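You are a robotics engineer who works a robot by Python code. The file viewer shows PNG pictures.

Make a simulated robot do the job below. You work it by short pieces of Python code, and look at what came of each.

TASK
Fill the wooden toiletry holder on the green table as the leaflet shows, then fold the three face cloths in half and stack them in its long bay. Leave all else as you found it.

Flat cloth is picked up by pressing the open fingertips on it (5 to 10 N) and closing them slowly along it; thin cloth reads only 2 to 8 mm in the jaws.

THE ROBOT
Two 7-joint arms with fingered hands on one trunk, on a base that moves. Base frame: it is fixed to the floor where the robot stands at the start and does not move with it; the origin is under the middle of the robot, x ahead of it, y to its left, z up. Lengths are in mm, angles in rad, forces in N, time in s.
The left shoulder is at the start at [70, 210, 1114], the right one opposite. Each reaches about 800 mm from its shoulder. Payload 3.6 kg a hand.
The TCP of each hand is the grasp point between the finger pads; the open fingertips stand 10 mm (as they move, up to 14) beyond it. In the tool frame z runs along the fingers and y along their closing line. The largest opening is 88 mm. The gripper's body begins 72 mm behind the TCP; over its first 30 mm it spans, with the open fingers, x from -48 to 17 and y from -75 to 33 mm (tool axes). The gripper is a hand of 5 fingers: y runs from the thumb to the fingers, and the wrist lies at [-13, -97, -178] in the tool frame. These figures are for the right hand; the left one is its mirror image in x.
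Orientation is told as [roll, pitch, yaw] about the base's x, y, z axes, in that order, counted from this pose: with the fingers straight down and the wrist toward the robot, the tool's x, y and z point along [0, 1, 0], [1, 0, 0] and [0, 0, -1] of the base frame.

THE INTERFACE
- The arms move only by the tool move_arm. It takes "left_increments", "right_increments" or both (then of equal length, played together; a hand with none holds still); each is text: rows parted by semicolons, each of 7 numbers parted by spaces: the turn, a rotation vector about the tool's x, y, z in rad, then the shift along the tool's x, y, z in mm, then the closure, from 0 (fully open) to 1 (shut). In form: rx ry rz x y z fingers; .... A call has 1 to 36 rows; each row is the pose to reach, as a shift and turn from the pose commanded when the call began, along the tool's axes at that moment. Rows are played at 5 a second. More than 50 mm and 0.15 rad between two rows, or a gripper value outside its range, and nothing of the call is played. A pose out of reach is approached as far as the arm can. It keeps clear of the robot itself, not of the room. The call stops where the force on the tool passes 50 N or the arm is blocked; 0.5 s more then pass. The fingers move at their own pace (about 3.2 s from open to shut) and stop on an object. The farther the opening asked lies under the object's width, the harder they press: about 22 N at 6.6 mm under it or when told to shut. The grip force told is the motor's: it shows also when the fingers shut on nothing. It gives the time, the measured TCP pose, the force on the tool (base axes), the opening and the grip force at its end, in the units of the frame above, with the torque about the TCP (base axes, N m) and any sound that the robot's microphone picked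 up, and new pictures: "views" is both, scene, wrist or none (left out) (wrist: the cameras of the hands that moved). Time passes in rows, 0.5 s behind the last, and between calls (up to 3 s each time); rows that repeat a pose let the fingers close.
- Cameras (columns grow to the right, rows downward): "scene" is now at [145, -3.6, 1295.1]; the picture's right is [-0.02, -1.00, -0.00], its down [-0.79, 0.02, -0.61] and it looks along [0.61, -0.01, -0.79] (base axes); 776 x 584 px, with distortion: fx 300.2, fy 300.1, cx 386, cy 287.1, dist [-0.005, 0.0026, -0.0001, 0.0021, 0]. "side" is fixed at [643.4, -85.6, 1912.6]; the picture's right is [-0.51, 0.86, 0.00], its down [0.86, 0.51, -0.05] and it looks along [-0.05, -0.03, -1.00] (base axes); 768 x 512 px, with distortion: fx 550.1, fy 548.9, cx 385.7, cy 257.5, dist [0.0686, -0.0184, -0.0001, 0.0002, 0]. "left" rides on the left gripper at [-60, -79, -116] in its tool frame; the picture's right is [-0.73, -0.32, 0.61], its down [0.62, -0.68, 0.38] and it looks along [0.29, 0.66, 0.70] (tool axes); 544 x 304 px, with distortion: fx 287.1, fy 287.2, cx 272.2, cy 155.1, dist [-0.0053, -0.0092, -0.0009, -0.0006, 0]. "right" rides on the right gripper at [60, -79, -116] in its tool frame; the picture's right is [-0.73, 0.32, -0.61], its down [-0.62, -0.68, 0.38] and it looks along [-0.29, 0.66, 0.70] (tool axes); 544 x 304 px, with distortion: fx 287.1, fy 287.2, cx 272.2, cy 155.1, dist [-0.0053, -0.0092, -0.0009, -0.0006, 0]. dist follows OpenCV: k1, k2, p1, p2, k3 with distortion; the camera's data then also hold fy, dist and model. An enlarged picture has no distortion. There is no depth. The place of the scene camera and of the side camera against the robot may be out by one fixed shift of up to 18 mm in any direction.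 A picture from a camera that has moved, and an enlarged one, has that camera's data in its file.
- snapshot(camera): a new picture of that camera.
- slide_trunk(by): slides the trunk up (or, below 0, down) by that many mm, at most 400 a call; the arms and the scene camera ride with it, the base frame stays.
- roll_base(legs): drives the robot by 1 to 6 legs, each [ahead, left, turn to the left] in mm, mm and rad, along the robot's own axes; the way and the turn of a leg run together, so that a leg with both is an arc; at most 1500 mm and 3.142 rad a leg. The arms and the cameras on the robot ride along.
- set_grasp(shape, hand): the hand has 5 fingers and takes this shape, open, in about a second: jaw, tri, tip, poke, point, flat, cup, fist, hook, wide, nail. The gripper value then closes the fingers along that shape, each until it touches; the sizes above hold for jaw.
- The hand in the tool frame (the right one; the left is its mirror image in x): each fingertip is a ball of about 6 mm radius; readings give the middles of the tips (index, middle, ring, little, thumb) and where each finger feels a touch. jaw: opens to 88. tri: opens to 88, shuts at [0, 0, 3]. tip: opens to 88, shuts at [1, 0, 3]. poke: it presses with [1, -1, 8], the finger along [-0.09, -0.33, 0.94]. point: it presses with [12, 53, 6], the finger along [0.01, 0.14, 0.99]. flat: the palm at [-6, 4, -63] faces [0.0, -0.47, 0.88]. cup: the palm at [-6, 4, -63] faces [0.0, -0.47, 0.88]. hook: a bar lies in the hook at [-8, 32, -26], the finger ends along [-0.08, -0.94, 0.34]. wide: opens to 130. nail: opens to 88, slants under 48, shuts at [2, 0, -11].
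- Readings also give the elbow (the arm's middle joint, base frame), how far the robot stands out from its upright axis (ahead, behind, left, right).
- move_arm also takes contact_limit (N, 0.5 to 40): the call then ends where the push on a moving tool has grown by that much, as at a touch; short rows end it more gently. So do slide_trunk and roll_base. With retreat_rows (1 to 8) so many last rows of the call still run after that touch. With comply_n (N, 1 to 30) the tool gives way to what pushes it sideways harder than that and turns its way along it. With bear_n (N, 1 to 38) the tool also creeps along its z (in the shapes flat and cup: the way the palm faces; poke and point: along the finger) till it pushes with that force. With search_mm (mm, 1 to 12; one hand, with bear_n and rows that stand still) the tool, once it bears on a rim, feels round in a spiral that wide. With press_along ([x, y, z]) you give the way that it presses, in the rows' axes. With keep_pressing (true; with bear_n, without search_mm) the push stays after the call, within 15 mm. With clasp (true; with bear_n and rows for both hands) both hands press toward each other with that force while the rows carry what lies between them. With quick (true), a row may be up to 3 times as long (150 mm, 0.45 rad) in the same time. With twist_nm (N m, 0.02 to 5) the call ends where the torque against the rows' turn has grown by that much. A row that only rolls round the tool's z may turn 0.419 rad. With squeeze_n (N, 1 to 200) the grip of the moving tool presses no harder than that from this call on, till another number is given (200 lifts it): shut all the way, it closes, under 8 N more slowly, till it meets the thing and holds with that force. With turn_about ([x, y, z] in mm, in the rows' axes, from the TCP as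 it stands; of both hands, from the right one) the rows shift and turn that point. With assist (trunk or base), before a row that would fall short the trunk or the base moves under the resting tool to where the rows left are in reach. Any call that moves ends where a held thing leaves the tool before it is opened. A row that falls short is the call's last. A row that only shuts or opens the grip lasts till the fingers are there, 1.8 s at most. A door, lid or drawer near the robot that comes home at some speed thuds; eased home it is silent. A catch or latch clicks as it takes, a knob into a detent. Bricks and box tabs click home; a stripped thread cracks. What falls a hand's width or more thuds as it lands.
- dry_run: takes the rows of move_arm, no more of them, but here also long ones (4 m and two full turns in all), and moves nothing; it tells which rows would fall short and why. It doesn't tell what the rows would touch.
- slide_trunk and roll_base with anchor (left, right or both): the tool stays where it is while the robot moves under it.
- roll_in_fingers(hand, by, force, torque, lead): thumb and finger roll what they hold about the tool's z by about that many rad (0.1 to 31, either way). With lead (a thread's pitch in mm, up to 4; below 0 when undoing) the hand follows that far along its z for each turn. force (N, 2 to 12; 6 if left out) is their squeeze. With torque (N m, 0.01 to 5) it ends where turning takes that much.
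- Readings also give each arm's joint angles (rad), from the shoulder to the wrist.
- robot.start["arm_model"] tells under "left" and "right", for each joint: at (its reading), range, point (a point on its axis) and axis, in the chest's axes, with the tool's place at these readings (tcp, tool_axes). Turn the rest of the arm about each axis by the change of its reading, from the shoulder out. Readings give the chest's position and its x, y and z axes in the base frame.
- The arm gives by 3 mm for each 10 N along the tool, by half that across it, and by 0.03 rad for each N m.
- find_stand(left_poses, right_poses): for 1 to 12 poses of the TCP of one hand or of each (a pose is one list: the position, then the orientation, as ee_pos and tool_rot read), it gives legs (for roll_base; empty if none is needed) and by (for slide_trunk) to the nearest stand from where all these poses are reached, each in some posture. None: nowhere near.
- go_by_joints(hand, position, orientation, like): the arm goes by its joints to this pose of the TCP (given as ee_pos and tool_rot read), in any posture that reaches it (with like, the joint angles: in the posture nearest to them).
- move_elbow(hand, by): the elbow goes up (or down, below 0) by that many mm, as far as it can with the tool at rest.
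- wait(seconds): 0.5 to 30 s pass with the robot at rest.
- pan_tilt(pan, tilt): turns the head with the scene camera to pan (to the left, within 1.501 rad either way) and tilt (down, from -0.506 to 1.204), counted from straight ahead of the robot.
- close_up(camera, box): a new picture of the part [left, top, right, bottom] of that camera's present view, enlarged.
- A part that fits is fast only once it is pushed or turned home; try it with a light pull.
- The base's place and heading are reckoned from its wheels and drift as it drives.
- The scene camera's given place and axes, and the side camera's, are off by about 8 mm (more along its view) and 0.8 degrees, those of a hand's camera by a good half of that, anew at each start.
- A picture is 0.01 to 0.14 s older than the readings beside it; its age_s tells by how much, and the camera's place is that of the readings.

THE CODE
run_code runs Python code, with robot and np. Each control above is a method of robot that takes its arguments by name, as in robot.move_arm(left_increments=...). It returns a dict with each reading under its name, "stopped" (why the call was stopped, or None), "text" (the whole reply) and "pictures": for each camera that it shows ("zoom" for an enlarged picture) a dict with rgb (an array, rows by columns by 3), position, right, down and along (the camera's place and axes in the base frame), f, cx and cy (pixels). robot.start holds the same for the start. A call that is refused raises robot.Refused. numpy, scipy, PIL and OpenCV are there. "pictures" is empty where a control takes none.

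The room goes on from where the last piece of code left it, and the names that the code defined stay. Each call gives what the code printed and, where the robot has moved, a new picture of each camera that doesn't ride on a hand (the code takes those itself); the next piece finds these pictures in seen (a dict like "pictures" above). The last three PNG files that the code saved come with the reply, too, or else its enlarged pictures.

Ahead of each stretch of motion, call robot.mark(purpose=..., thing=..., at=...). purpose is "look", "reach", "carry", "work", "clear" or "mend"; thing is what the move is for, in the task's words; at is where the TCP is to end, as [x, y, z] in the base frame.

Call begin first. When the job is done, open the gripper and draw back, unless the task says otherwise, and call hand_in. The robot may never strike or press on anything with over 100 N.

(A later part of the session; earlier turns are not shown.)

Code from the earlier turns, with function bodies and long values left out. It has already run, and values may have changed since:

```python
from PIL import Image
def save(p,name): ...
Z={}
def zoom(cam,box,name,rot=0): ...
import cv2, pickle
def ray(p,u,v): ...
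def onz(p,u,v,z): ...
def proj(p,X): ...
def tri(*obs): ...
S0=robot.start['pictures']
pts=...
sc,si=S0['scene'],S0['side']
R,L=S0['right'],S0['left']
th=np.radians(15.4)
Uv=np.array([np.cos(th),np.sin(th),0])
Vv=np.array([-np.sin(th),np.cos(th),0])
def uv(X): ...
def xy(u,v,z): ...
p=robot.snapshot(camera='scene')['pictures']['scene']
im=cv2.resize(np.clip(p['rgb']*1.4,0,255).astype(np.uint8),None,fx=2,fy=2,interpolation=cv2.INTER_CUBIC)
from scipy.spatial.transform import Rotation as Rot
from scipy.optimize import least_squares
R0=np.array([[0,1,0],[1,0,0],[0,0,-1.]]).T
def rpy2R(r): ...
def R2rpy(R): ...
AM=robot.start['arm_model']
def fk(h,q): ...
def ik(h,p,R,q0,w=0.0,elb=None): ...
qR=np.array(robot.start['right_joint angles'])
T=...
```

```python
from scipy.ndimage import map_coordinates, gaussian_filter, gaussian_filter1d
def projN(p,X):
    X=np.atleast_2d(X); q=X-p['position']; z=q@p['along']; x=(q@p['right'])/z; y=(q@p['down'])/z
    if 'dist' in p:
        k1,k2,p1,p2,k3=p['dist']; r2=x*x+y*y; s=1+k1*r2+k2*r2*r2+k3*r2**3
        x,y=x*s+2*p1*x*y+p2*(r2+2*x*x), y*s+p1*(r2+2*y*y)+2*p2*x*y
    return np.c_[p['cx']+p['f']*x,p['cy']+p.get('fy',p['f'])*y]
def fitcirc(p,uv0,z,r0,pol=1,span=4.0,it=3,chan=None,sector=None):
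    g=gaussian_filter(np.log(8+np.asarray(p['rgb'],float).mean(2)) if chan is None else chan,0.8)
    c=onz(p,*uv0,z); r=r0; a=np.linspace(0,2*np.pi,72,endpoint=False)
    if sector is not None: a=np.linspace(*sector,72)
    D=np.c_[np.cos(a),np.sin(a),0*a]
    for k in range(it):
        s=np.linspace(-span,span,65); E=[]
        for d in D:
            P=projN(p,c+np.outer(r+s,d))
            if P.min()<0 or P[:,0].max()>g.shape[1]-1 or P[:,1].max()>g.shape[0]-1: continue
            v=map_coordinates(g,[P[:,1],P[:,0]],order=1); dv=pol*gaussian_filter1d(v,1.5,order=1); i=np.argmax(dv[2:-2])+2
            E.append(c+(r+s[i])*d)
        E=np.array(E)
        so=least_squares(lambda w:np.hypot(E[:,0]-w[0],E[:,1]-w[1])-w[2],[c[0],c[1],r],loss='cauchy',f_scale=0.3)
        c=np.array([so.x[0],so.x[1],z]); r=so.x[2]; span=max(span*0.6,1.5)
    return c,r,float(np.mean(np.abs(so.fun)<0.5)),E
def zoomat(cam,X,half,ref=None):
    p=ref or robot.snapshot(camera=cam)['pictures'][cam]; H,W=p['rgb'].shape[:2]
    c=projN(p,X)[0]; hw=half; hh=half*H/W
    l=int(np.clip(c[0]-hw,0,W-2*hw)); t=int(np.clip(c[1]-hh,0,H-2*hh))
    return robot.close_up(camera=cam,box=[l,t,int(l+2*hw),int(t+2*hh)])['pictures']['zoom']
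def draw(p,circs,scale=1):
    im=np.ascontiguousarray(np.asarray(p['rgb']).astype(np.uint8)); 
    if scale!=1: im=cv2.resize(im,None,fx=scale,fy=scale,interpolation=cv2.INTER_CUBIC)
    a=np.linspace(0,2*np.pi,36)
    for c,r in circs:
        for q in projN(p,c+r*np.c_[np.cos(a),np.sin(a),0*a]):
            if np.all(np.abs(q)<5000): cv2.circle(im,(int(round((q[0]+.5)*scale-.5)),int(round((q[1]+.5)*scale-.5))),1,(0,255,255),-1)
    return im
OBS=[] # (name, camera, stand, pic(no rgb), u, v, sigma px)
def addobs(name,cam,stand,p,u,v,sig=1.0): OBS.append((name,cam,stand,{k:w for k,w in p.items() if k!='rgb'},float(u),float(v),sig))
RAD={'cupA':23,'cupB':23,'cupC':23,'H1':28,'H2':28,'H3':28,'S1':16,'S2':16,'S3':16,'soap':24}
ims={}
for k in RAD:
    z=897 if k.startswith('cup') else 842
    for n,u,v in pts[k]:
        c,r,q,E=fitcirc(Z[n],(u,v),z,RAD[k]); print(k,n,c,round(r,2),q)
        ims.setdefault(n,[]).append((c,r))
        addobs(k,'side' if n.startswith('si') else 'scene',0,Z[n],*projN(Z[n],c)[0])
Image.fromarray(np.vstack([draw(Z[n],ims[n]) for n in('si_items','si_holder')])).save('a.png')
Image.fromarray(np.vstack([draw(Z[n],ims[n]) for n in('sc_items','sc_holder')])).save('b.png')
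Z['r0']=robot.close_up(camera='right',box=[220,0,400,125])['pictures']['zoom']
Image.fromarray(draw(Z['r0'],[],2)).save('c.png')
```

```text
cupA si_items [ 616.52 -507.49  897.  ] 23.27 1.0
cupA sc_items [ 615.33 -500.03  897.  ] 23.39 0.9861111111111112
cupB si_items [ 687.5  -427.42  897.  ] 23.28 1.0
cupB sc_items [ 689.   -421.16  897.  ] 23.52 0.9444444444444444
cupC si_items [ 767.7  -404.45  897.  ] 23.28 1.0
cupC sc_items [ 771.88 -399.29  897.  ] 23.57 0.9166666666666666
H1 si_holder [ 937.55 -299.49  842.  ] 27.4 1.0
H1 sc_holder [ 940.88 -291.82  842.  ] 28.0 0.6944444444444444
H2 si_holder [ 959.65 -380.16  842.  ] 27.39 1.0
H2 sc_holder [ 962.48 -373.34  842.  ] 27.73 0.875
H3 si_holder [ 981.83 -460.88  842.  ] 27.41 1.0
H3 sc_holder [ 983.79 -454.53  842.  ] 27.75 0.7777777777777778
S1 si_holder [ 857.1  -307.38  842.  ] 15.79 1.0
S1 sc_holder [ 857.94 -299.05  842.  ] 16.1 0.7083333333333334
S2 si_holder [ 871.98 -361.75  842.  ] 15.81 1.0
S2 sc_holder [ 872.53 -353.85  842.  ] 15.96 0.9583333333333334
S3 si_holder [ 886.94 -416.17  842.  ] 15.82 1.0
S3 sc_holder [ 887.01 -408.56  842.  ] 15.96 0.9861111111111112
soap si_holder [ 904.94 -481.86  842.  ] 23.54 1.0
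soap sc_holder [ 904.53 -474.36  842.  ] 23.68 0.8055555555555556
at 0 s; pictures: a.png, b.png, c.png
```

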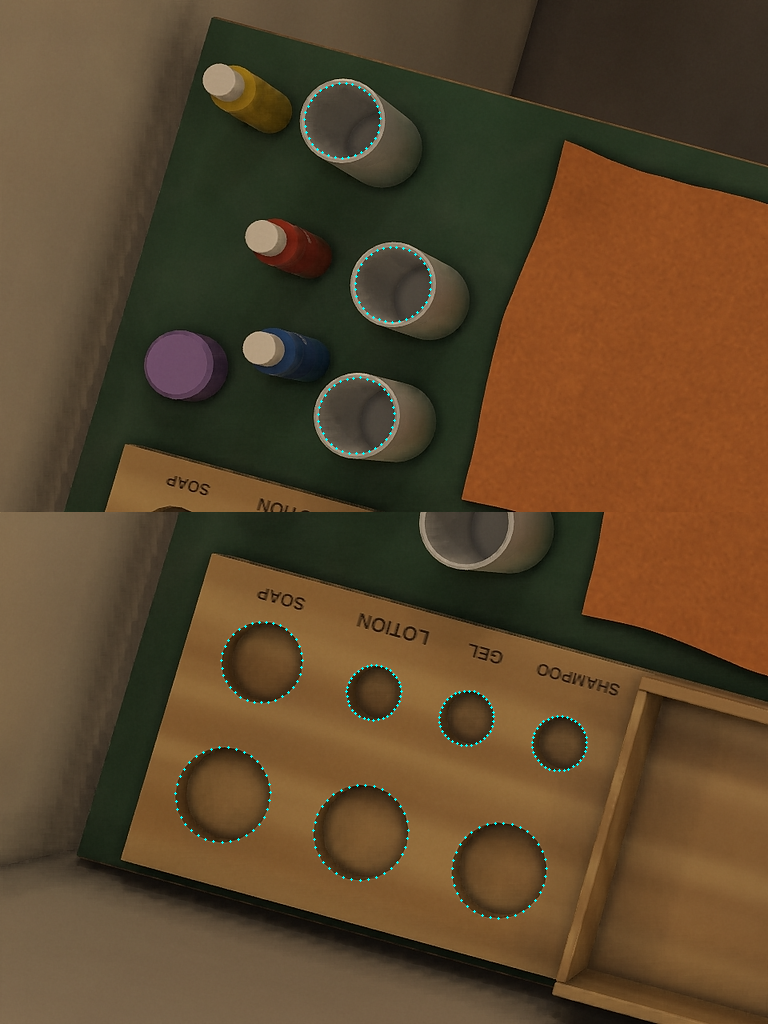

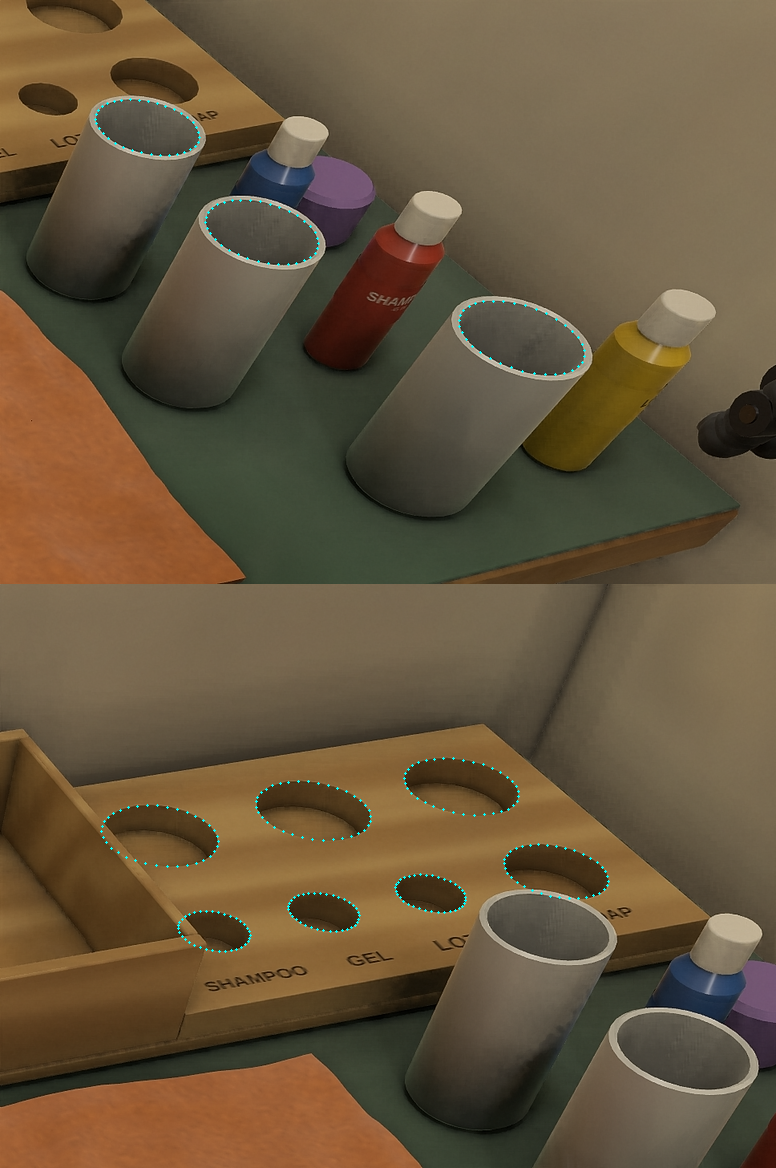

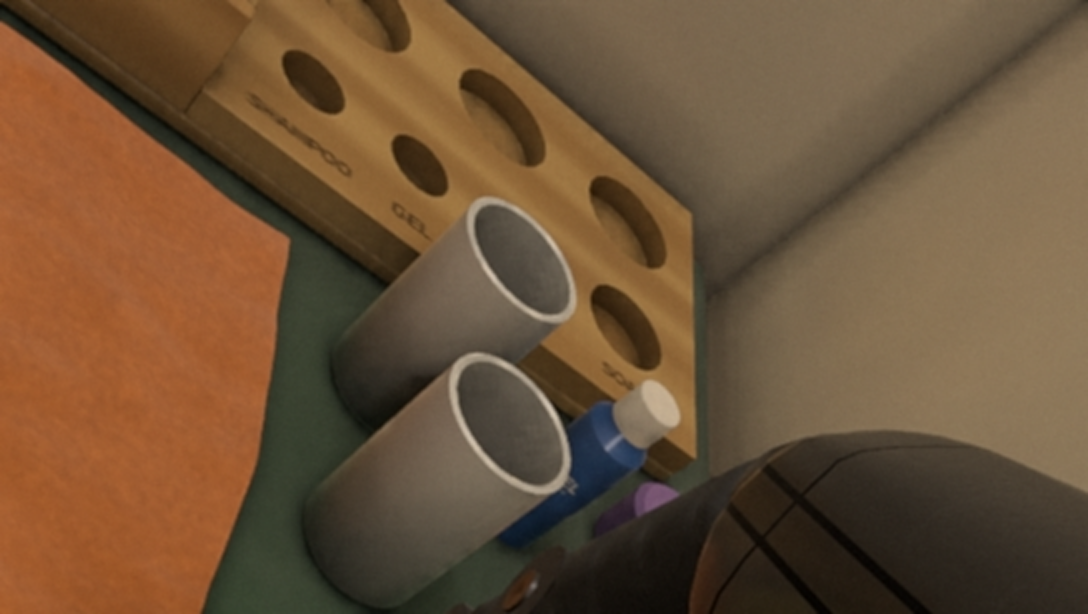

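```python
for k,(u,v) in {'cupB':(510,424),'cupC':(521,259),'H2':(502,117),'H3':(628,222),'S1':(313,82),'S2':(420,165),'soap':(626,327)}.items():
    z=897 if k.startswith('cup') else 842
    c,r,q,E=fitcirc(Z['r0'],(u/2,v/2),z,RAD[k]); print(k,c,round(r,2),q); addobs(k,'right',0,Z['r0'],*projN(Z['r0'],c)[0],sig=0.7)
def corners(lst,win=9):
    out=[];tiles=[]
    for name,cam,ref,u,v in lst:
        X=onz(ref,u,v,830); p=zoomat(cam,X,ref['rgb'].shape[1]/12,ref); q=projN(p,X)[0]
        im=np.asarray(p['rgb']).astype(np.float32); g=cv2.GaussianBlur(im[...,0],(0,0),1.0)
        c=np.array([[q]],np.float32)
        try:
            for w in (22,win): c=cv2.cornerSubPix(g,c,(w,w),(-1,-1),(3,40,0.01))
        except Exception as e: pass
        c=c[0,0]; out.append((name,cam,p,c))
        t=cv2.getRectSubPix(np.clip(im*1.5,0,255).astype(np.uint8),(80,80),(float(c[0]),float(c[1]))); t=cv2.resize(t,None,fx=2,fy=2,interpolation=cv2.INTER_CUBIC)
        cv2.circle(t,(80,80),2,(0,255,255),-1); cv2.putText(t,f'{len(out)-1} {name} {cam[:2]}',(2,12),0,0.45,(255,255,255),1); tiles.append(t)
    while len(tiles)%7: tiles.append(np.zeros_like(tiles[0]))
    return out,np.vstack([np.hstack(tiles[i:i+7]) for i in range(0,len(tiles),7)])
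lst=[]
for k,a,b in [('p_nl',(150,372),(663,271)),('p_nr',(299,335),(542,241)),('p_fr',(289,241),(510,359)),('p_fl',(171,263),(633,392)),('y_nl',(315,328),(526,238)),('y_nr',(443,303),(410,202)),('y_fr',(410,220),(372,318)),('y_fl',(307,235),(489,355)),('o_nl',(463,296),(389,198)),('o_nr',(570,268),(271,168)),('o_fr',(511,199),(238,286)),('o_fl',(420,215),(357,316)),('hbr',(539,142),(94,361)),('leaf_tr',(331,76),(417,462)),('leaf_br',(356,224),(429,347))]:
    lst+= [(k,'scene',sc,*a),(k,'side',si,*b)]
lst+=[('o_nl','right',R,40,62),('o_nr','right',R,234,153),('o_fr','right',R,258,48),('hbr','right',R,341,43),('o_fl','left',L,388,137),('y_fr','left',L,378,155),('leaf_br','left',L,313,211)]
C0,m=corners(lst); Image.fromarray(m).save('a.png')
```

```text
cupB [ 680.38 -414.07  897.  ] 22.63 0.9027777777777778
cupC [ 759.88 -391.29  897.  ] 22.51 0.7777777777777778
H2 [ 943.48 -367.36  842.  ] 26.68 0.5694444444444444
H3 [ 966.56 -445.96  842.  ] 26.75 0.4444444444444444
S1 [ 841.67 -296.53  842.  ] 15.01 0.7361111111111112
S2 [ 857.03 -349.58  842.  ] 15.02 0.75
soap [ 890.49 -467.01  842.  ] 22.52 0.6666666666666666
at 0 s; pictures: a.png
```

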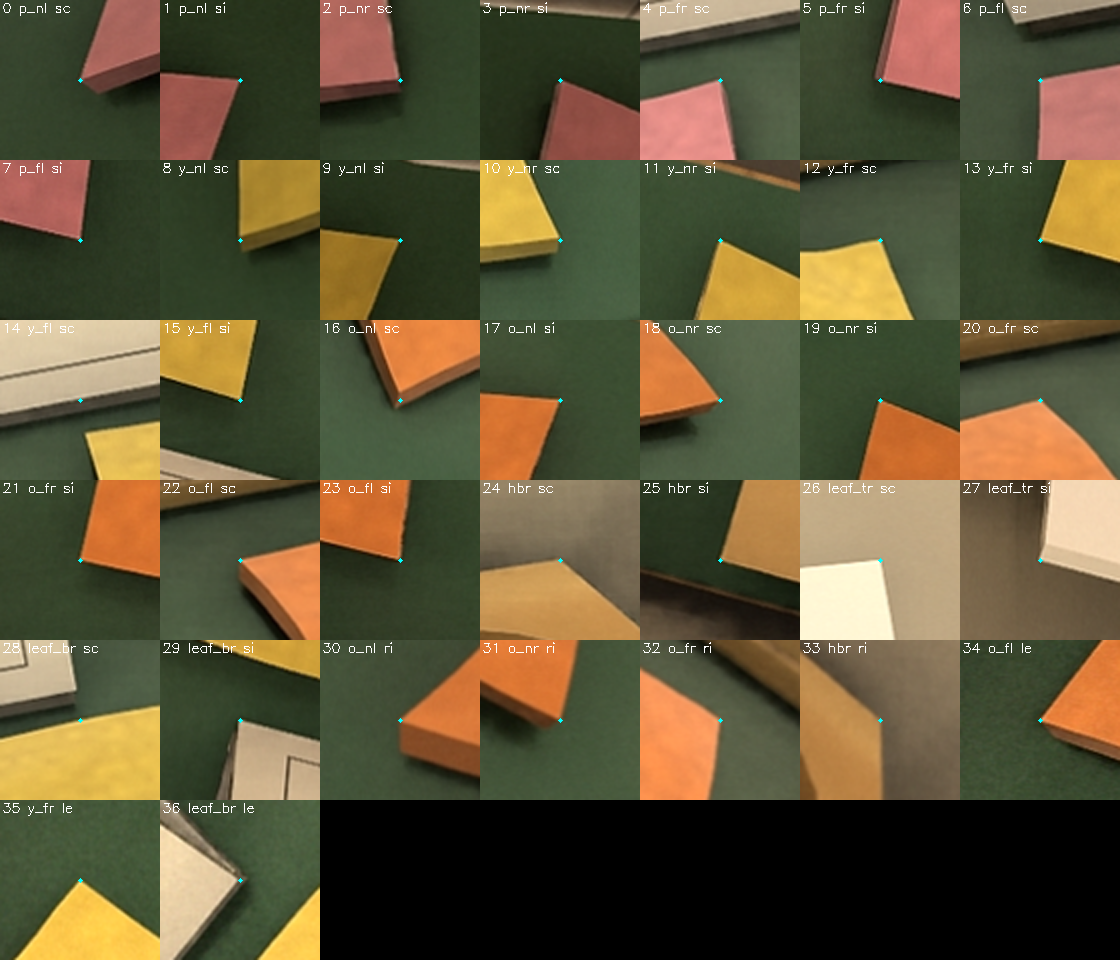

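```python
for i,(name,cam,p,c) in enumerate(C0):
    if i in(26,27,28,29,36): continue
    if i==14: c=c+[3,16.5]
    if i==16: c=c+[0,-3]
    if i==8: c=c+[0,-2]
    addobs(name,cam,0,p,*c,sig=1.2)
CAMS=['scene','side','right','left']
SIG={'scene':(5,5,7,.008),'side':(8,8,10,.008),'right':(3,3,4,.005),'left':(3,3,4,.005)}
CAL={c:np.zeros(6) for c in CAMS}; ST={0:np.zeros(3)}; PT={}
def fix(p,cam,stand,cal=None,st=None):
    """camera in the true world frame (= frame of stand 0)"""
    w=(cal or CAL)[cam]; A=np.c_[p['right'],p['down'],p['along']]
    u_,_,vt=np.linalg.svd(A); A=u_@vt
    pos=p['position']+A@w[:3]; A=A@Rot.from_rotvec(w[3:]).as_matrix()
    if cam!='side':
        s=(st or ST)[stand]; Rz=Rot.from_euler('z',s[2]).as_matrix(); pos=Rz@pos+[s[0],s[1],0]; A=Rz@A
    q=dict(p); q.update(position=pos,right=A[:,0],down=A[:,1],along=A[:,2]); return q
GROUP={'hole':['H1','H2','H3','S1','S2','S3','soap','hbr'],'cup':['cupA','cupB','cupC'],'cloth':[a+'_'+b for a in 'pyo' for b in('nl','nr','fl','fr')]}
GS={'hole':0.2,'cup':0.2,'cloth':1.5}
KNOWN=[] # (cam,stand,pic,u,v,sig, X in that stand's frame, sig mm)
EXTRA=[]
def BA(show=True):
    names=sorted({o[0] for o in OBS}); stands=[s for s in ST if s!=0]
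    for n in names:
        if n not in PT:
            ob=[(fix(o[3],o[1],o[2]),o[4],o[5]) for o in OBS if o[0]==n]
            PT[n]=tri(*ob)[0] if len(ob)>1 else onz(*ob[0],840)
    def un(x):
        cal={c:x[6*i:6*i+6] for i,c in enumerate(CAMS)}; k=24
        st={0:np.zeros(3)}
        for s in stands: st[s]=x[k:k+3]; k+=3
        return cal,st,{n:x[k+3*i:k+3*i+3] for i,n in enumerate(names)}
    def f(x,det=False):
        cal,st,P=un(x); r=[]; cache={}; D=[]
        for n,cam,s,p,u,v,sg in OBS:
            key=(cam,s,tuple(p['position']),tuple(p['along']))
            if key not in cache: cache[key]=fix(p,cam,s,cal,st)
            q=dict(p); q.update({a:cache[key][a] for a in('position','right','down','along')})
            mm=np.linalg.norm(P[n]-q['position'])/p['f']
            e=(projN(q,P[n])[0]-[u,v])*mm; r.append(e/np.hypot(sg*mm,0.25 if cam=='side' else 0.5)); D.append((n,cam,s,np.linalg.norm(e)))
        for cam,s,p,u,v,X,sg in KNOWN:
            q=fix(p,cam,s,cal,st); Xw=Rot.from_euler('z',st[s][2]).apply(X)+[st[s][0],st[s][1],0]
            e=(projN(q,Xw)[0]-[u,v])*np.linalg.norm(Xw-q['position'])/p['f']; r.append(e/sg); D.append(('known',cam,s,np.linalg.norm(e)))
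        if det: return D
        for c in CAMS: r.append(cal[c]/np.array(list(SIG[c][:3])+[SIG[c][3]]*3))
        for s in stands: r.append(st[s]/[15,15,0.02])
        for g,l in GROUP.items():
            z=np.array([P[n][2] for n in l if n in P]); r.append((z-z.mean())/GS[g])
        for fn in EXTRA: r.append(np.atleast_1d(fn(P,cal,st)))
        return np.concatenate(r)
    x0=np.concatenate([CAL[c] for c in CAMS]+[ST[s] for s in stands]+[PT[n] for n in names])
    xs=np.concatenate([[1,1,1,.001,.001,.001]]*4+[[1,1,.001]]*len(stands)+[[1,1,1]]*len(names))
    so=least_squares(f,x0,x_scale=xs,loss='soft_l1',f_scale=2,max_nfev=25)
    cal,st,P=un(so.x); CAL.update(cal); ST.update(st); PT.update(P)
    sd=un(np.sqrt(np.diag(np.linalg.pinv(so.jac.T@so.jac))))
    if show:
        for c in CAMS: print(c,CAL[c][:3],CAL[c][3:]*1000,'+-',sd[0][c][:3],sd[0][c][3:]*1000)
        for s in stands: print('stand',s,ST[s]*[1,1,1000])
        D=f(so.x,True); print('rms',np.sqrt(np.mean([d[3]**2 for d in D])),[(d[0],d[1],d[2],round(d[3],1)) for d in D if d[3]>1.2])
        for n in names: print(n,PT[n],uv(PT[n]),sd[2][n])
BA()
```

```text
scene [-3.03  1.71  5.59] [-8.62  0.67 -8.99] +- [3.02 2.62 3.62] [2.31 2.75 3.15]
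side [ 7.27  3.85 -3.25] [-3.04  4.45 -3.64] +- [4.26 5.06 6.99] [3.97 3.48 3.74]
right [ 0.17 -0.52 -0.69] [-1.6  -4.01  2.77] +- [2.32 2.53 3.36] [3.36 2.81 3.59]
left [ 1.75 -1.48 -2.  ] [ 1.75  2.43 -0.64] +- [2.65 2.44 3.91] [4.66 4.77 4.91]
rms 0.15206202652187986 []
H1 [ 942.07 -286.71  830.61] [ 832.1  -526.59  830.61] [6.53 3.2  5.22]
H2 [ 964.59 -368.31  830.61] [ 832.14 -611.24  830.61] [6.76 3.63 5.22]
H3 [ 987.15 -449.7   830.61] [ 832.29 -695.7   830.61] [7.02 4.17 5.22]
S1 [ 860.52 -294.99  830.59] [ 751.28 -512.91  830.59] [5.8  3.07 5.22]
S2 [ 875.74 -349.95  830.6 ] [ 751.37 -569.94  830.6 ] [5.96 3.36 5.22]
S3 [ 891.   -404.92  830.6 ] [ 751.48 -626.99  830.6 ] [6.12 3.71 5.22]
cupA [ 617.72 -496.57  890.24] [ 463.68 -642.78  890.24] [4.   3.97 4.61]
cupB [ 689.08 -415.8   890.26] [ 553.92 -583.86  890.26] [4.43 3.42 4.6 ]
cupC [ 769.98 -392.46  890.28] [ 638.11 -582.84  890.28] [5.03 3.37 4.61]
hbr [1049.92 -481.29  830.63] [ 884.41 -742.82  830.63] [7.62 4.51 5.23]
o_fl [723.51 -91.76 814.31] [ 673.16 -280.59  814.31] [4.65 2.6  5.27]
o_fr [ 791.15 -327.38  814.06] [ 675.8  -525.72  814.06] [5.23 3.09 5.27]
o_nl [ 484.17 -157.88  812.53] [ 424.86 -280.79  812.53] [3.07 2.33 5.19]
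o_nr [ 551.34 -392.84  815.07] [ 427.22 -525.15  815.07] [3.54 3.21 5.19]
p_fl [575.02 447.43 813.77] [673.19 278.66 813.77] [4.27 6.34 5.34]
p_fr [640.38 211.1  814.7 ] [673.44  33.46 814.7 ] [4.27 4.32 5.3 ]
p_nl [335.82 383.27 815.19] [425.54 280.33 815.19] [3.4  5.76 5.3 ]
p_nr [400.97 147.1  814.19] [425.64  35.34 814.19] [3.04 3.77 5.28]
soap [ 909.34 -471.18  830.59] [ 751.56 -695.74  830.59] [6.33 4.19 5.22]
y_fl [657.85 172.64 814.18] [680.08  -8.26 814.18] [4.34 4.03 5.3 ]
y_fr [710.64 -66.83 814.91] [ 667.38 -253.14  814.91] [4.55 2.65 5.29]
y_nl [415.1  121.3  814.58] [432.4    6.71 814.58] [3.04 3.58 5.28]
y_nr [ 468.12 -117.45  814.11] [ 420.13 -237.54  814.11] [3.03 2.38 5.26]
at 0 s; pictures: none, as the robot has not moved
```

```python
d=xy(190,-190,0)-[1.4,-0.7,0]; a=Rot.from_euler('z',-th/2).apply(d)*(th/2)/np.sin(th/2)
print(d,a)
robot.mark(purpose='reach',thing='cups',at=[float(x) for x in xy(565,-566,1081)])
r=robot.slide_trunk(by=60); print(r['stopped'])
r=robot.roll_base(legs=[[float(a[0]),float(a[1]),float(th)]]); print(r['text']); LAST=r
```

```text
[ 232.23 -132.02    0.  ] [ 213.09 -162.44    0.  ]
None
time_s: 3.8
left_ee_pos: [795.4, 1.9, 1121.0]
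left_tool_rot: [0.004, 0.005, 0.265]
left_force: [-1.0, 0.3, 0.2]
left_ft_torque: [-0.06, -0.11, -0.01]
left_grip_width: 87.8
left_finger_force: 0.1
left_shape: jaw
left_fingertips: [[-5.7, 49.3, 2.5], [8.5, 50.1, 3.0], [22.8, 49.4, -0.4], [35.4, 47.8, -16.2], [-0.1, -49.7, 1.6]]
left_joint angles: [2.122, 0.237, -1.908, 1.513, 1.497, -1.21, 1.304]
left_elbow: [490.0, 197.0, 1326.0]
right_ee_pos: [697.9, -401.7, 1080.1]
right_tool_rot: [0.003, 0.005, 0.267]
right_force: [-0.6, -0.1, 0.2]
right_ft_torque: [0.02, -0.05, 0.01]
right_grip_width: 87.8
right_finger_force: 0.1
right_shape: jaw
right_fingertips: [[5.7, 48.5, 2.0], [-9.3, 49.8, 3.0], [-23.2, 50.0, 0.1], [-35.8, 48.4, -16.2], [0.2, -49.9, 0.6]]
right_joint angles: [0.524, 2.222, -0.531, 2.346, 1.695, -0.675, 0.571]
right_elbow: [361.0, -583.0, 1337.0]
trunk travel left (down, up): [-710.0, 230.0]
robot x, y, heading: [239.1, -137.3, 0.268]
stands out: [640.0, 270.0, 320.0, 540.0]
chest position: [239.4, -138.4, 1174.0]
chest axes: [[0.9647, 0.2633, -0.0035], [-0.2633, 0.9647, 0.002], [0.0039, -0.001, 1.0]]
head pan, tilt: [-0.021, 0.911]
at 4 s; pictures: scene, side
```

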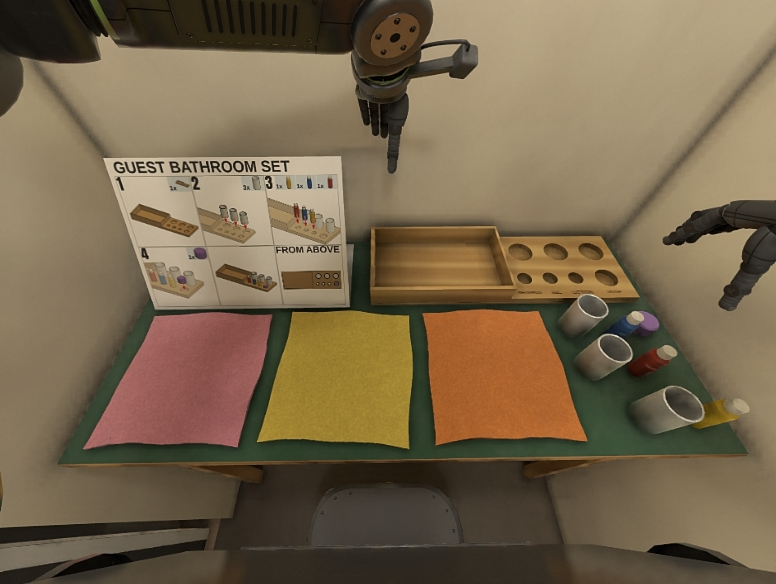

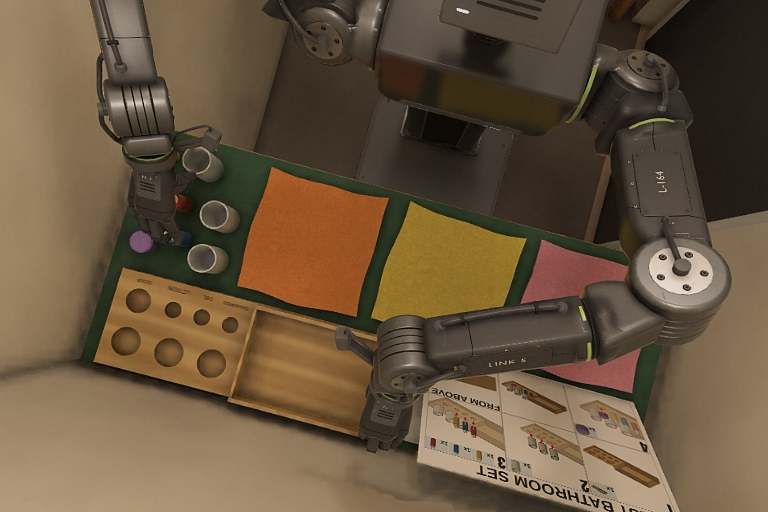

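```python
ST[1]=np.zeros(3); STAND=1
def snap(cam): return robot.snapshot(camera=cam)['pictures'][cam]
def zfix(cam,X,half,ref):
    """zoom round world point X; returns raw pic and corrected pic"""
    pf=fix(ref,cam,STAND); p=zoomat(cam,X,half,pf); return p,fix(p,cam,STAND)
def obs_circles(cam,names,add=True,minq=0.55,sig=1.0):
    ref=snap(cam); pf=fix(ref,cam,STAND); H,W=ref['rgb'].shape[:2]; tiles=[]; out={}
    for k in names:
        X=PT[k]; c=projN(pf,X)[0]
        if not(5<c[0]<W-5 and 5<c[1]<H-5) or (X-pf['position'])@pf['along']<20: continue
        rp=RAD[k]*ref['f']/np.linalg.norm(X-pf['position'])
        p,q=zfix(cam,X,max(W/12,rp*2.8),ref)
        c,r,ql,E=fitcirc(q,projN(q,X)[0],X[2],RAD[k],span=6,it=4); px=projN(q,c)[0]
        ok=ql>=minq and abs(r-RAD[k])<1.0
        print(cam,k,'d',c-X,'r',round(r,2),'q',round(ql,2),ok); out[k]=(p,px,c)
        if ok and add: addobs(k,cam,STAND,p,*px,sig=sig)
        t=draw(q,[(c,r)]); s=int(rp*p['f']/ref['f']*3); t=cv2.resize(cv2.getRectSubPix(t,(s,s),(float(px[0]),float(px[1]))),(200,200),interpolation=cv2.INTER_AREA); cv2.putText(t,k+' '+cam,(2,12),0,0.45,(255,255,255),1); tiles.append(t)
    return out,tiles
def montage(tiles,name,n=5):
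    tiles=list(tiles)
    while len(tiles)%n: tiles.append(np.zeros_like(tiles[0]))
    Image.fromarray(np.vstack([np.hstack(tiles[i:i+n]) for i in range(0,len(tiles),n)])).save(name)
RAD.update({k:23.45 for k in('cupA','cupB','cupC')}); RAD.update({k:27.7 for k in('H1','H2','H3')}); RAD['soap']=23.8
T=[]
for cam in('scene','right','left'):
    o,t=obs_circles(cam,list(RAD)); T+=t
montage(T,'a.png',6)
Image.fromarray(np.vstack([snap('right')['rgb'],snap('left')['rgb']]).astype(np.uint8)).save('b.png')
```

```text
scene cupA d [-0.11  1.15  0.  ] r 23.46 q 1.0 True
scene cupB d [0.09 0.94 0.  ] r 23.48 q 1.0 True
scene cupC d [0.14 0.85 0.  ] r 23.48 q 1.0 True
scene H1 d [0.32 0.68 0.  ] r 27.74 q 1.0 True
scene H2 d [0.08 0.73 0.  ] r 27.74 q 1.0 True
scene H3 d [-0.22  0.75  0.  ] r 27.74 q 0.99 True
scene S1 d [0.23 0.83 0.  ] r 16.0 q 1.0 True
scene S2 d [0.04 0.9  0.  ] r 15.99 q 1.0 True
scene S3 d [-0.07  0.97  0.  ] r 15.99 q 1.0 True
scene soap d [-0.31  0.89  0.  ] r 23.82 q 1.0 True
right cupB d [ 2.45 -0.01  0.  ] r 23.43 q 1.0 True
right cupC d [ 2.49 -0.08  0.  ] r 23.44 q 1.0 True
right H1 d [ 3.01 -0.46  0.  ] r 27.74 q 1.0 True
right H2 d [ 2.81 -0.41  0.  ] r 27.74 q 1.0 True
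right H3 d [ 2.57 -0.53  0.  ] r 27.7 q 0.9 True
right S1 d [ 2.87 -0.28  0.  ] r 15.97 q 1.0 True
right S2 d [ 2.71 -0.21  0.  ] r 15.96 q 1.0 True
right S3 d [ 2.55 -0.28  0.  ] r 15.95 q 1.0 True
right soap d [ 2.38 -0.37  0.  ] r 23.76 q 1.0 True
at 4 s; pictures: a.png, b.png
```

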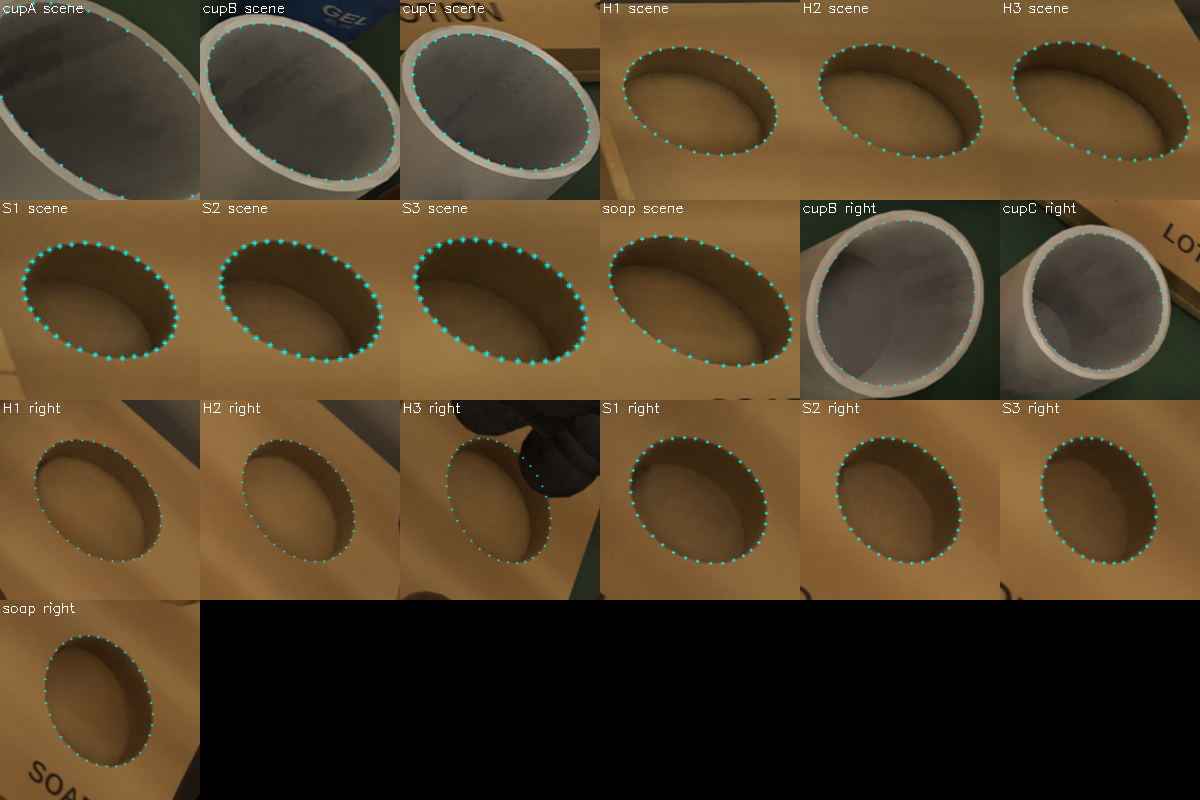

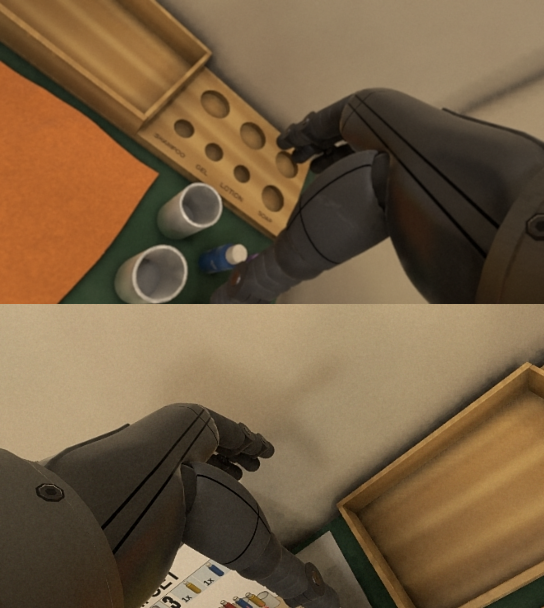

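```python
def obs_corners(cam,names,win=9):
    ref=snap(cam); pf=fix(ref,cam,STAND); H,W=ref['rgb'].shape[:2]; tiles=[]; out=[]
    for k in names:
        X=PT[k]; c=projN(pf,X)[0]
        if not(8<c[0]<W-8 and 8<c[1]<H-8): continue
        p,q=zfix(cam,X,W/12,ref); im=np.asarray(p['rgb']).astype(np.float32); g=cv2.GaussianBlur(im[...,0],(0,0),1.0)
        c=np.array([projN(q,X)],np.float32)
        for w in (14,win): c=cv2.cornerSubPix(g,c,(w,w),(-1,-1),(3,40,0.01))
        c=c[0,0]; out.append((k,cam,p,c))
        t=cv2.getRectSubPix(np.clip(im*1.5,0,255).astype(np.uint8),(80,80),(float(c[0]),float(c[1]))); t=cv2.resize(t,None,fx=2,fy=2,interpolation=cv2.INTER_CUBIC)
        cv2.circle(t,(80,80),2,(0,255,255),-1); cv2.putText(t,f'{k} {cam[:2]}',(2,12),0,0.45,(255,255,255),1); tiles.append(t)
    return out,tiles
C1,t=obs_corners('scene',GROUP['cloth']+['hbr']); c2,t2=obs_corners('right',['o_fr']); C1+=c2; montage(t+t2,'a.png',7)
def toW(X,s=None):
    s=ST[STAND if s is None else s]; return Rot.from_euler('z',s[2]).apply(np.array(X,float))+[s[0],s[1],0]
def toB(X,s=None):
    s=ST[STAND if s is None else s]; return Rot.from_euler('z',-s[2]).apply(np.array(X,float)-[s[0],s[1],0])
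def tips(h,r=None):
    r=r or LAST; return np.array(r[h+'_ee_pos'])+np.array(r[h+'_fingertips'])@rpy2R(r[h+'_tool_rot']).T
def tipview(cam,h,idx,half=None,r=None):
    ref=snap(cam); X=toW(tips(h,r)); p,q=zfix(cam,X[idx],half or ref['rgb'].shape[1]/12,ref)
    im=np.clip(np.asarray(p['rgb'],float)*2.2,0,255).astype(np.uint8).copy()
    for x in X:
        dd=x-q['position']; D=np.linalg.norm(dd); e1=np.cross(dd,[0,1,0.3]); e1/=np.linalg.norm(e1); e2=np.cross(dd/D,e1); a=np.linspace(0,2*np.pi,20,endpoint=False)
        for c in projN(q,x+6*(np.outer(np.cos(a),e1)+np.outer(np.sin(a),e2))):
            if np.abs(c).max()<3000: cv2.circle(im,(int(round(c[0])),int(round(c[1]))),1,(0,255,0),-1)
    c=projN(q,X[idx])[0]
    return cv2.getRectSubPix(im,(260,260),(float(c[0]),float(c[1]))),p,c
for n,cam,p,c in C1: addobs(n,cam,1,p,*c,sig=1.5)
BA()
TV=[tipview('scene','right',4),tipview('scene','right',0),tipview('scene','left',4),tipview('side','right',1),tipview('side','left',1),tipview('right','right',0),tipview('right','right',4),tipview('left','left',0)]
montage([t[0] for t in TV],'b.png',4)
```

```text
scene [-3.34  1.1   6.53] [ -9.42   2.17 -11.56] +- [2.79 2.3  3.53] [1.51 2.64 3.2 ]
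side [11.75  5.89 -5.32] [-1.96 -0.68 -5.66] +- [3.99 4.77 5.43] [3.27 2.87 3.82]
right [-0.02  0.33 -0.43] [-0.9  -3.27  4.49] +- [2.31 2.38 3.3 ] [3.07 2.48 3.45]
left [ 1.63 -1.96 -1.96] [ 2.24  2.3  -0.88] +- [2.55 2.46 3.87] [4.71 4.67 4.91]
stand 1 [-0.66 -2.04  1.56]
rms 0.35321658309299925 [('o_nr', 'right', 0, np.float64(1.2))]
H1 [ 945.6  -287.65  828.99] [ 835.26 -528.43  828.99] [4.88 3.11 4.65]
H2 [ 968.37 -369.55  829.  ] [ 835.47 -613.44  829.  ] [5.03 3.36 4.66]
H3 [ 991.19 -451.37  828.99] [ 835.74 -698.38  828.99] [5.21 3.7  4.66]
S1 [ 863.71 -295.96  828.99] [ 754.1  -514.7   828.99] [4.44 2.94 4.64]
S2 [ 879.04 -351.12  829.  ] [ 754.24 -571.95  829.  ] [4.55 3.12 4.65]
S3 [ 894.45 -406.35  828.99] [ 754.43 -629.29  828.99] [4.66 3.35 4.65]
cupA [ 620.1  -498.51  889.29] [ 465.45 -645.28  889.29] [3.43 3.36 4.11]
cupB [ 691.48 -417.19  889.27] [ 555.86 -585.83  889.27] [3.61 2.99 4.11]
cupC [ 772.6  -393.69  889.28] [ 640.32 -584.73  889.28] [3.96 3.01 4.12]
hbr [1054.51 -483.05  829.  ] [ 888.37 -745.73  829.  ] [5.59 3.96 4.66]
o_fl [725.15 -92.13 812.97] [ 674.65 -281.39  812.97] [3.7  2.59 4.59]
o_fr [ 793.93 -328.47  812.68] [ 678.19 -527.51  812.68] [4.03 2.89 4.6 ]
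o_nl [ 484.91 -158.41  812.06] [ 425.43 -281.49  812.06] [2.75 2.32 4.41]
o_nr [ 553.06 -394.48  813.87] [ 428.45 -527.18  813.87] [3.04 2.84 4.44]
p_fl [575.19 447.19 811.99] [673.29 278.38 811.99] [3.9  5.17 4.68]
p_fr [641.09 211.11 813.26] [674.13  33.28 813.26] [3.65 3.68 4.62]
p_nl [335.95 382.31 814.15] [425.41 279.37 814.15] [3.37 4.82 4.55]
p_nr [401.4  146.48 813.16] [425.89  34.63 813.16] [2.91 3.3  4.51]
soap [ 912.97 -472.98  828.98] [ 754.59 -698.44  828.98] [4.82 3.65 4.65]
y_fl [658.7  172.61 812.63] [680.89  -8.51 812.63] [3.66 3.48 4.62]
y_fr [712.17 -67.1  813.58] [ 668.79 -253.81  813.58] [3.64 2.61 4.6 ]
y_nl [415.59 120.7  813.55] [432.73   6.01 813.55] [2.88 3.16 4.51]
y_nr [ 469.2  -118.29  813.2 ] [ 420.94 -238.65  813.2 ] [2.74 2.35 4.48]
at 4 s; pictures: a.png, b.png
```

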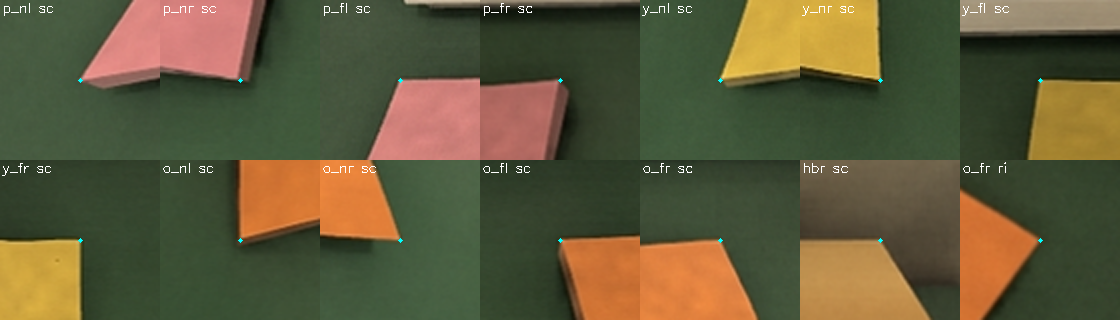

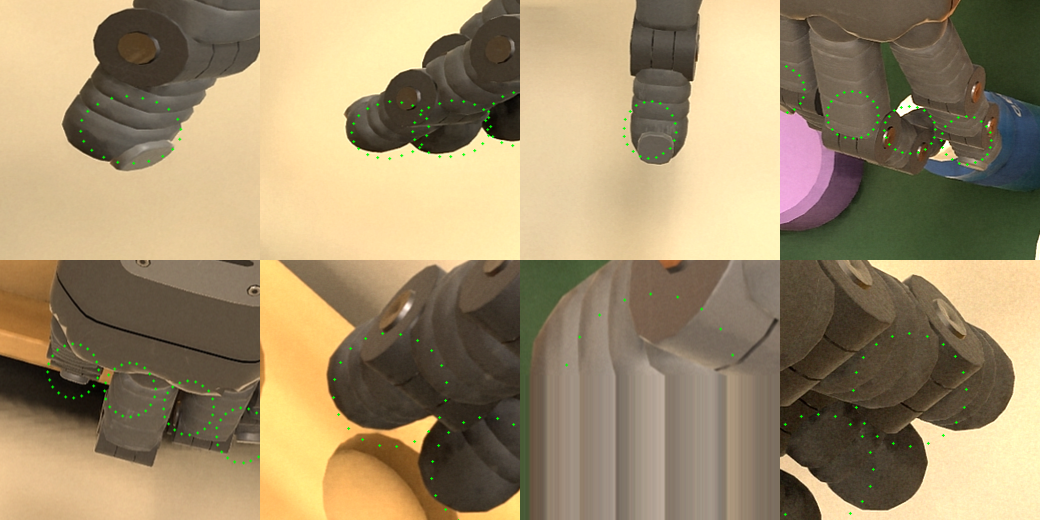

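```python
for k in('yel','red','blue','jar'):
    X,e=tri(*[(fix(Z[n],'side' if n[:2]=='si' else 'scene',0),u,v) for n,u,v in pts[k]]); print(k,X,uv(X),e); PT[k]=X
q=fix(Z['si_items'],'side',0)
for k,r0 in(('yel',11),('red',11),('blue',11),('jar',19)):
    c,r,ql,E=fitcirc(q,projN(q,PT[k])[0],PT[k][2],r0,pol=-1,span=2.5); print(k,c,r,ql)
c,r,ql,E=fitcirc(q,projN(q,PT['cupB'])[0],889.3,26,pol=-1,span=2); print('cup outer',c,r,ql)
ref=snap('scene'); p,q=zfix('scene',xy(600,-680,850),75,ref); Z['sc1']=p
circ=[]
for k in('red','blue'):
    circ+=[(PT[k],11),(PT[k]-[0,0,15],11),(PT[k]-[0,0,22],14.5),(np.r_[PT[k][:2],809.5],14.5)]
circ+=[(PT['jar'],19),(PT['jar']-[0,0,3],22),(np.r_[PT['jar'][:2],809.5],22),(np.r_[PT['cupB'][:2],809.5],26)]
Image.fromarray(draw(q,circ,2)).save('a.png')
p,q=zfix('scene',xy(790,-600,830),75,ref)
Image.fromarray(draw(q,[(PT[k]-[0,0,14],RAD[k]) for k in('H1','H2','H3','S1','S2','S3','soap')],2)).save('b.png')
```

```text
yel [ 636.63 -575.71  892.02] [ 460.88 -724.1   892.02] [0.2, 0.2]
red [ 706.44 -500.99  892.57] [ 548.03 -670.6   892.57] [0.2, 0.2]
blue [ 766.22 -465.07  892.99] [ 615.21 -651.84  892.99] [0.4, 0.4]
jar [ 810.47 -528.62  834.13] [ 640.99 -724.86  834.13] [0.7, 0.7]
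yel [ 637.45 -577.63  892.02] 10.200460655484692 0.9583333333333334
red [ 707.42 -502.35  892.57] 10.236553328370395 0.9305555555555556
blue [ 767.1  -466.6   892.99] 10.210953105857572 0.9166666666666666
jar [ 810.85 -530.95  834.13] 20.55755445731439 0.6666666666666666
cup outer [ 691.37 -417.42  889.3 ] 26.690256011221358 0.9444444444444444
at 4 s; pictures: a.png, b.png
```

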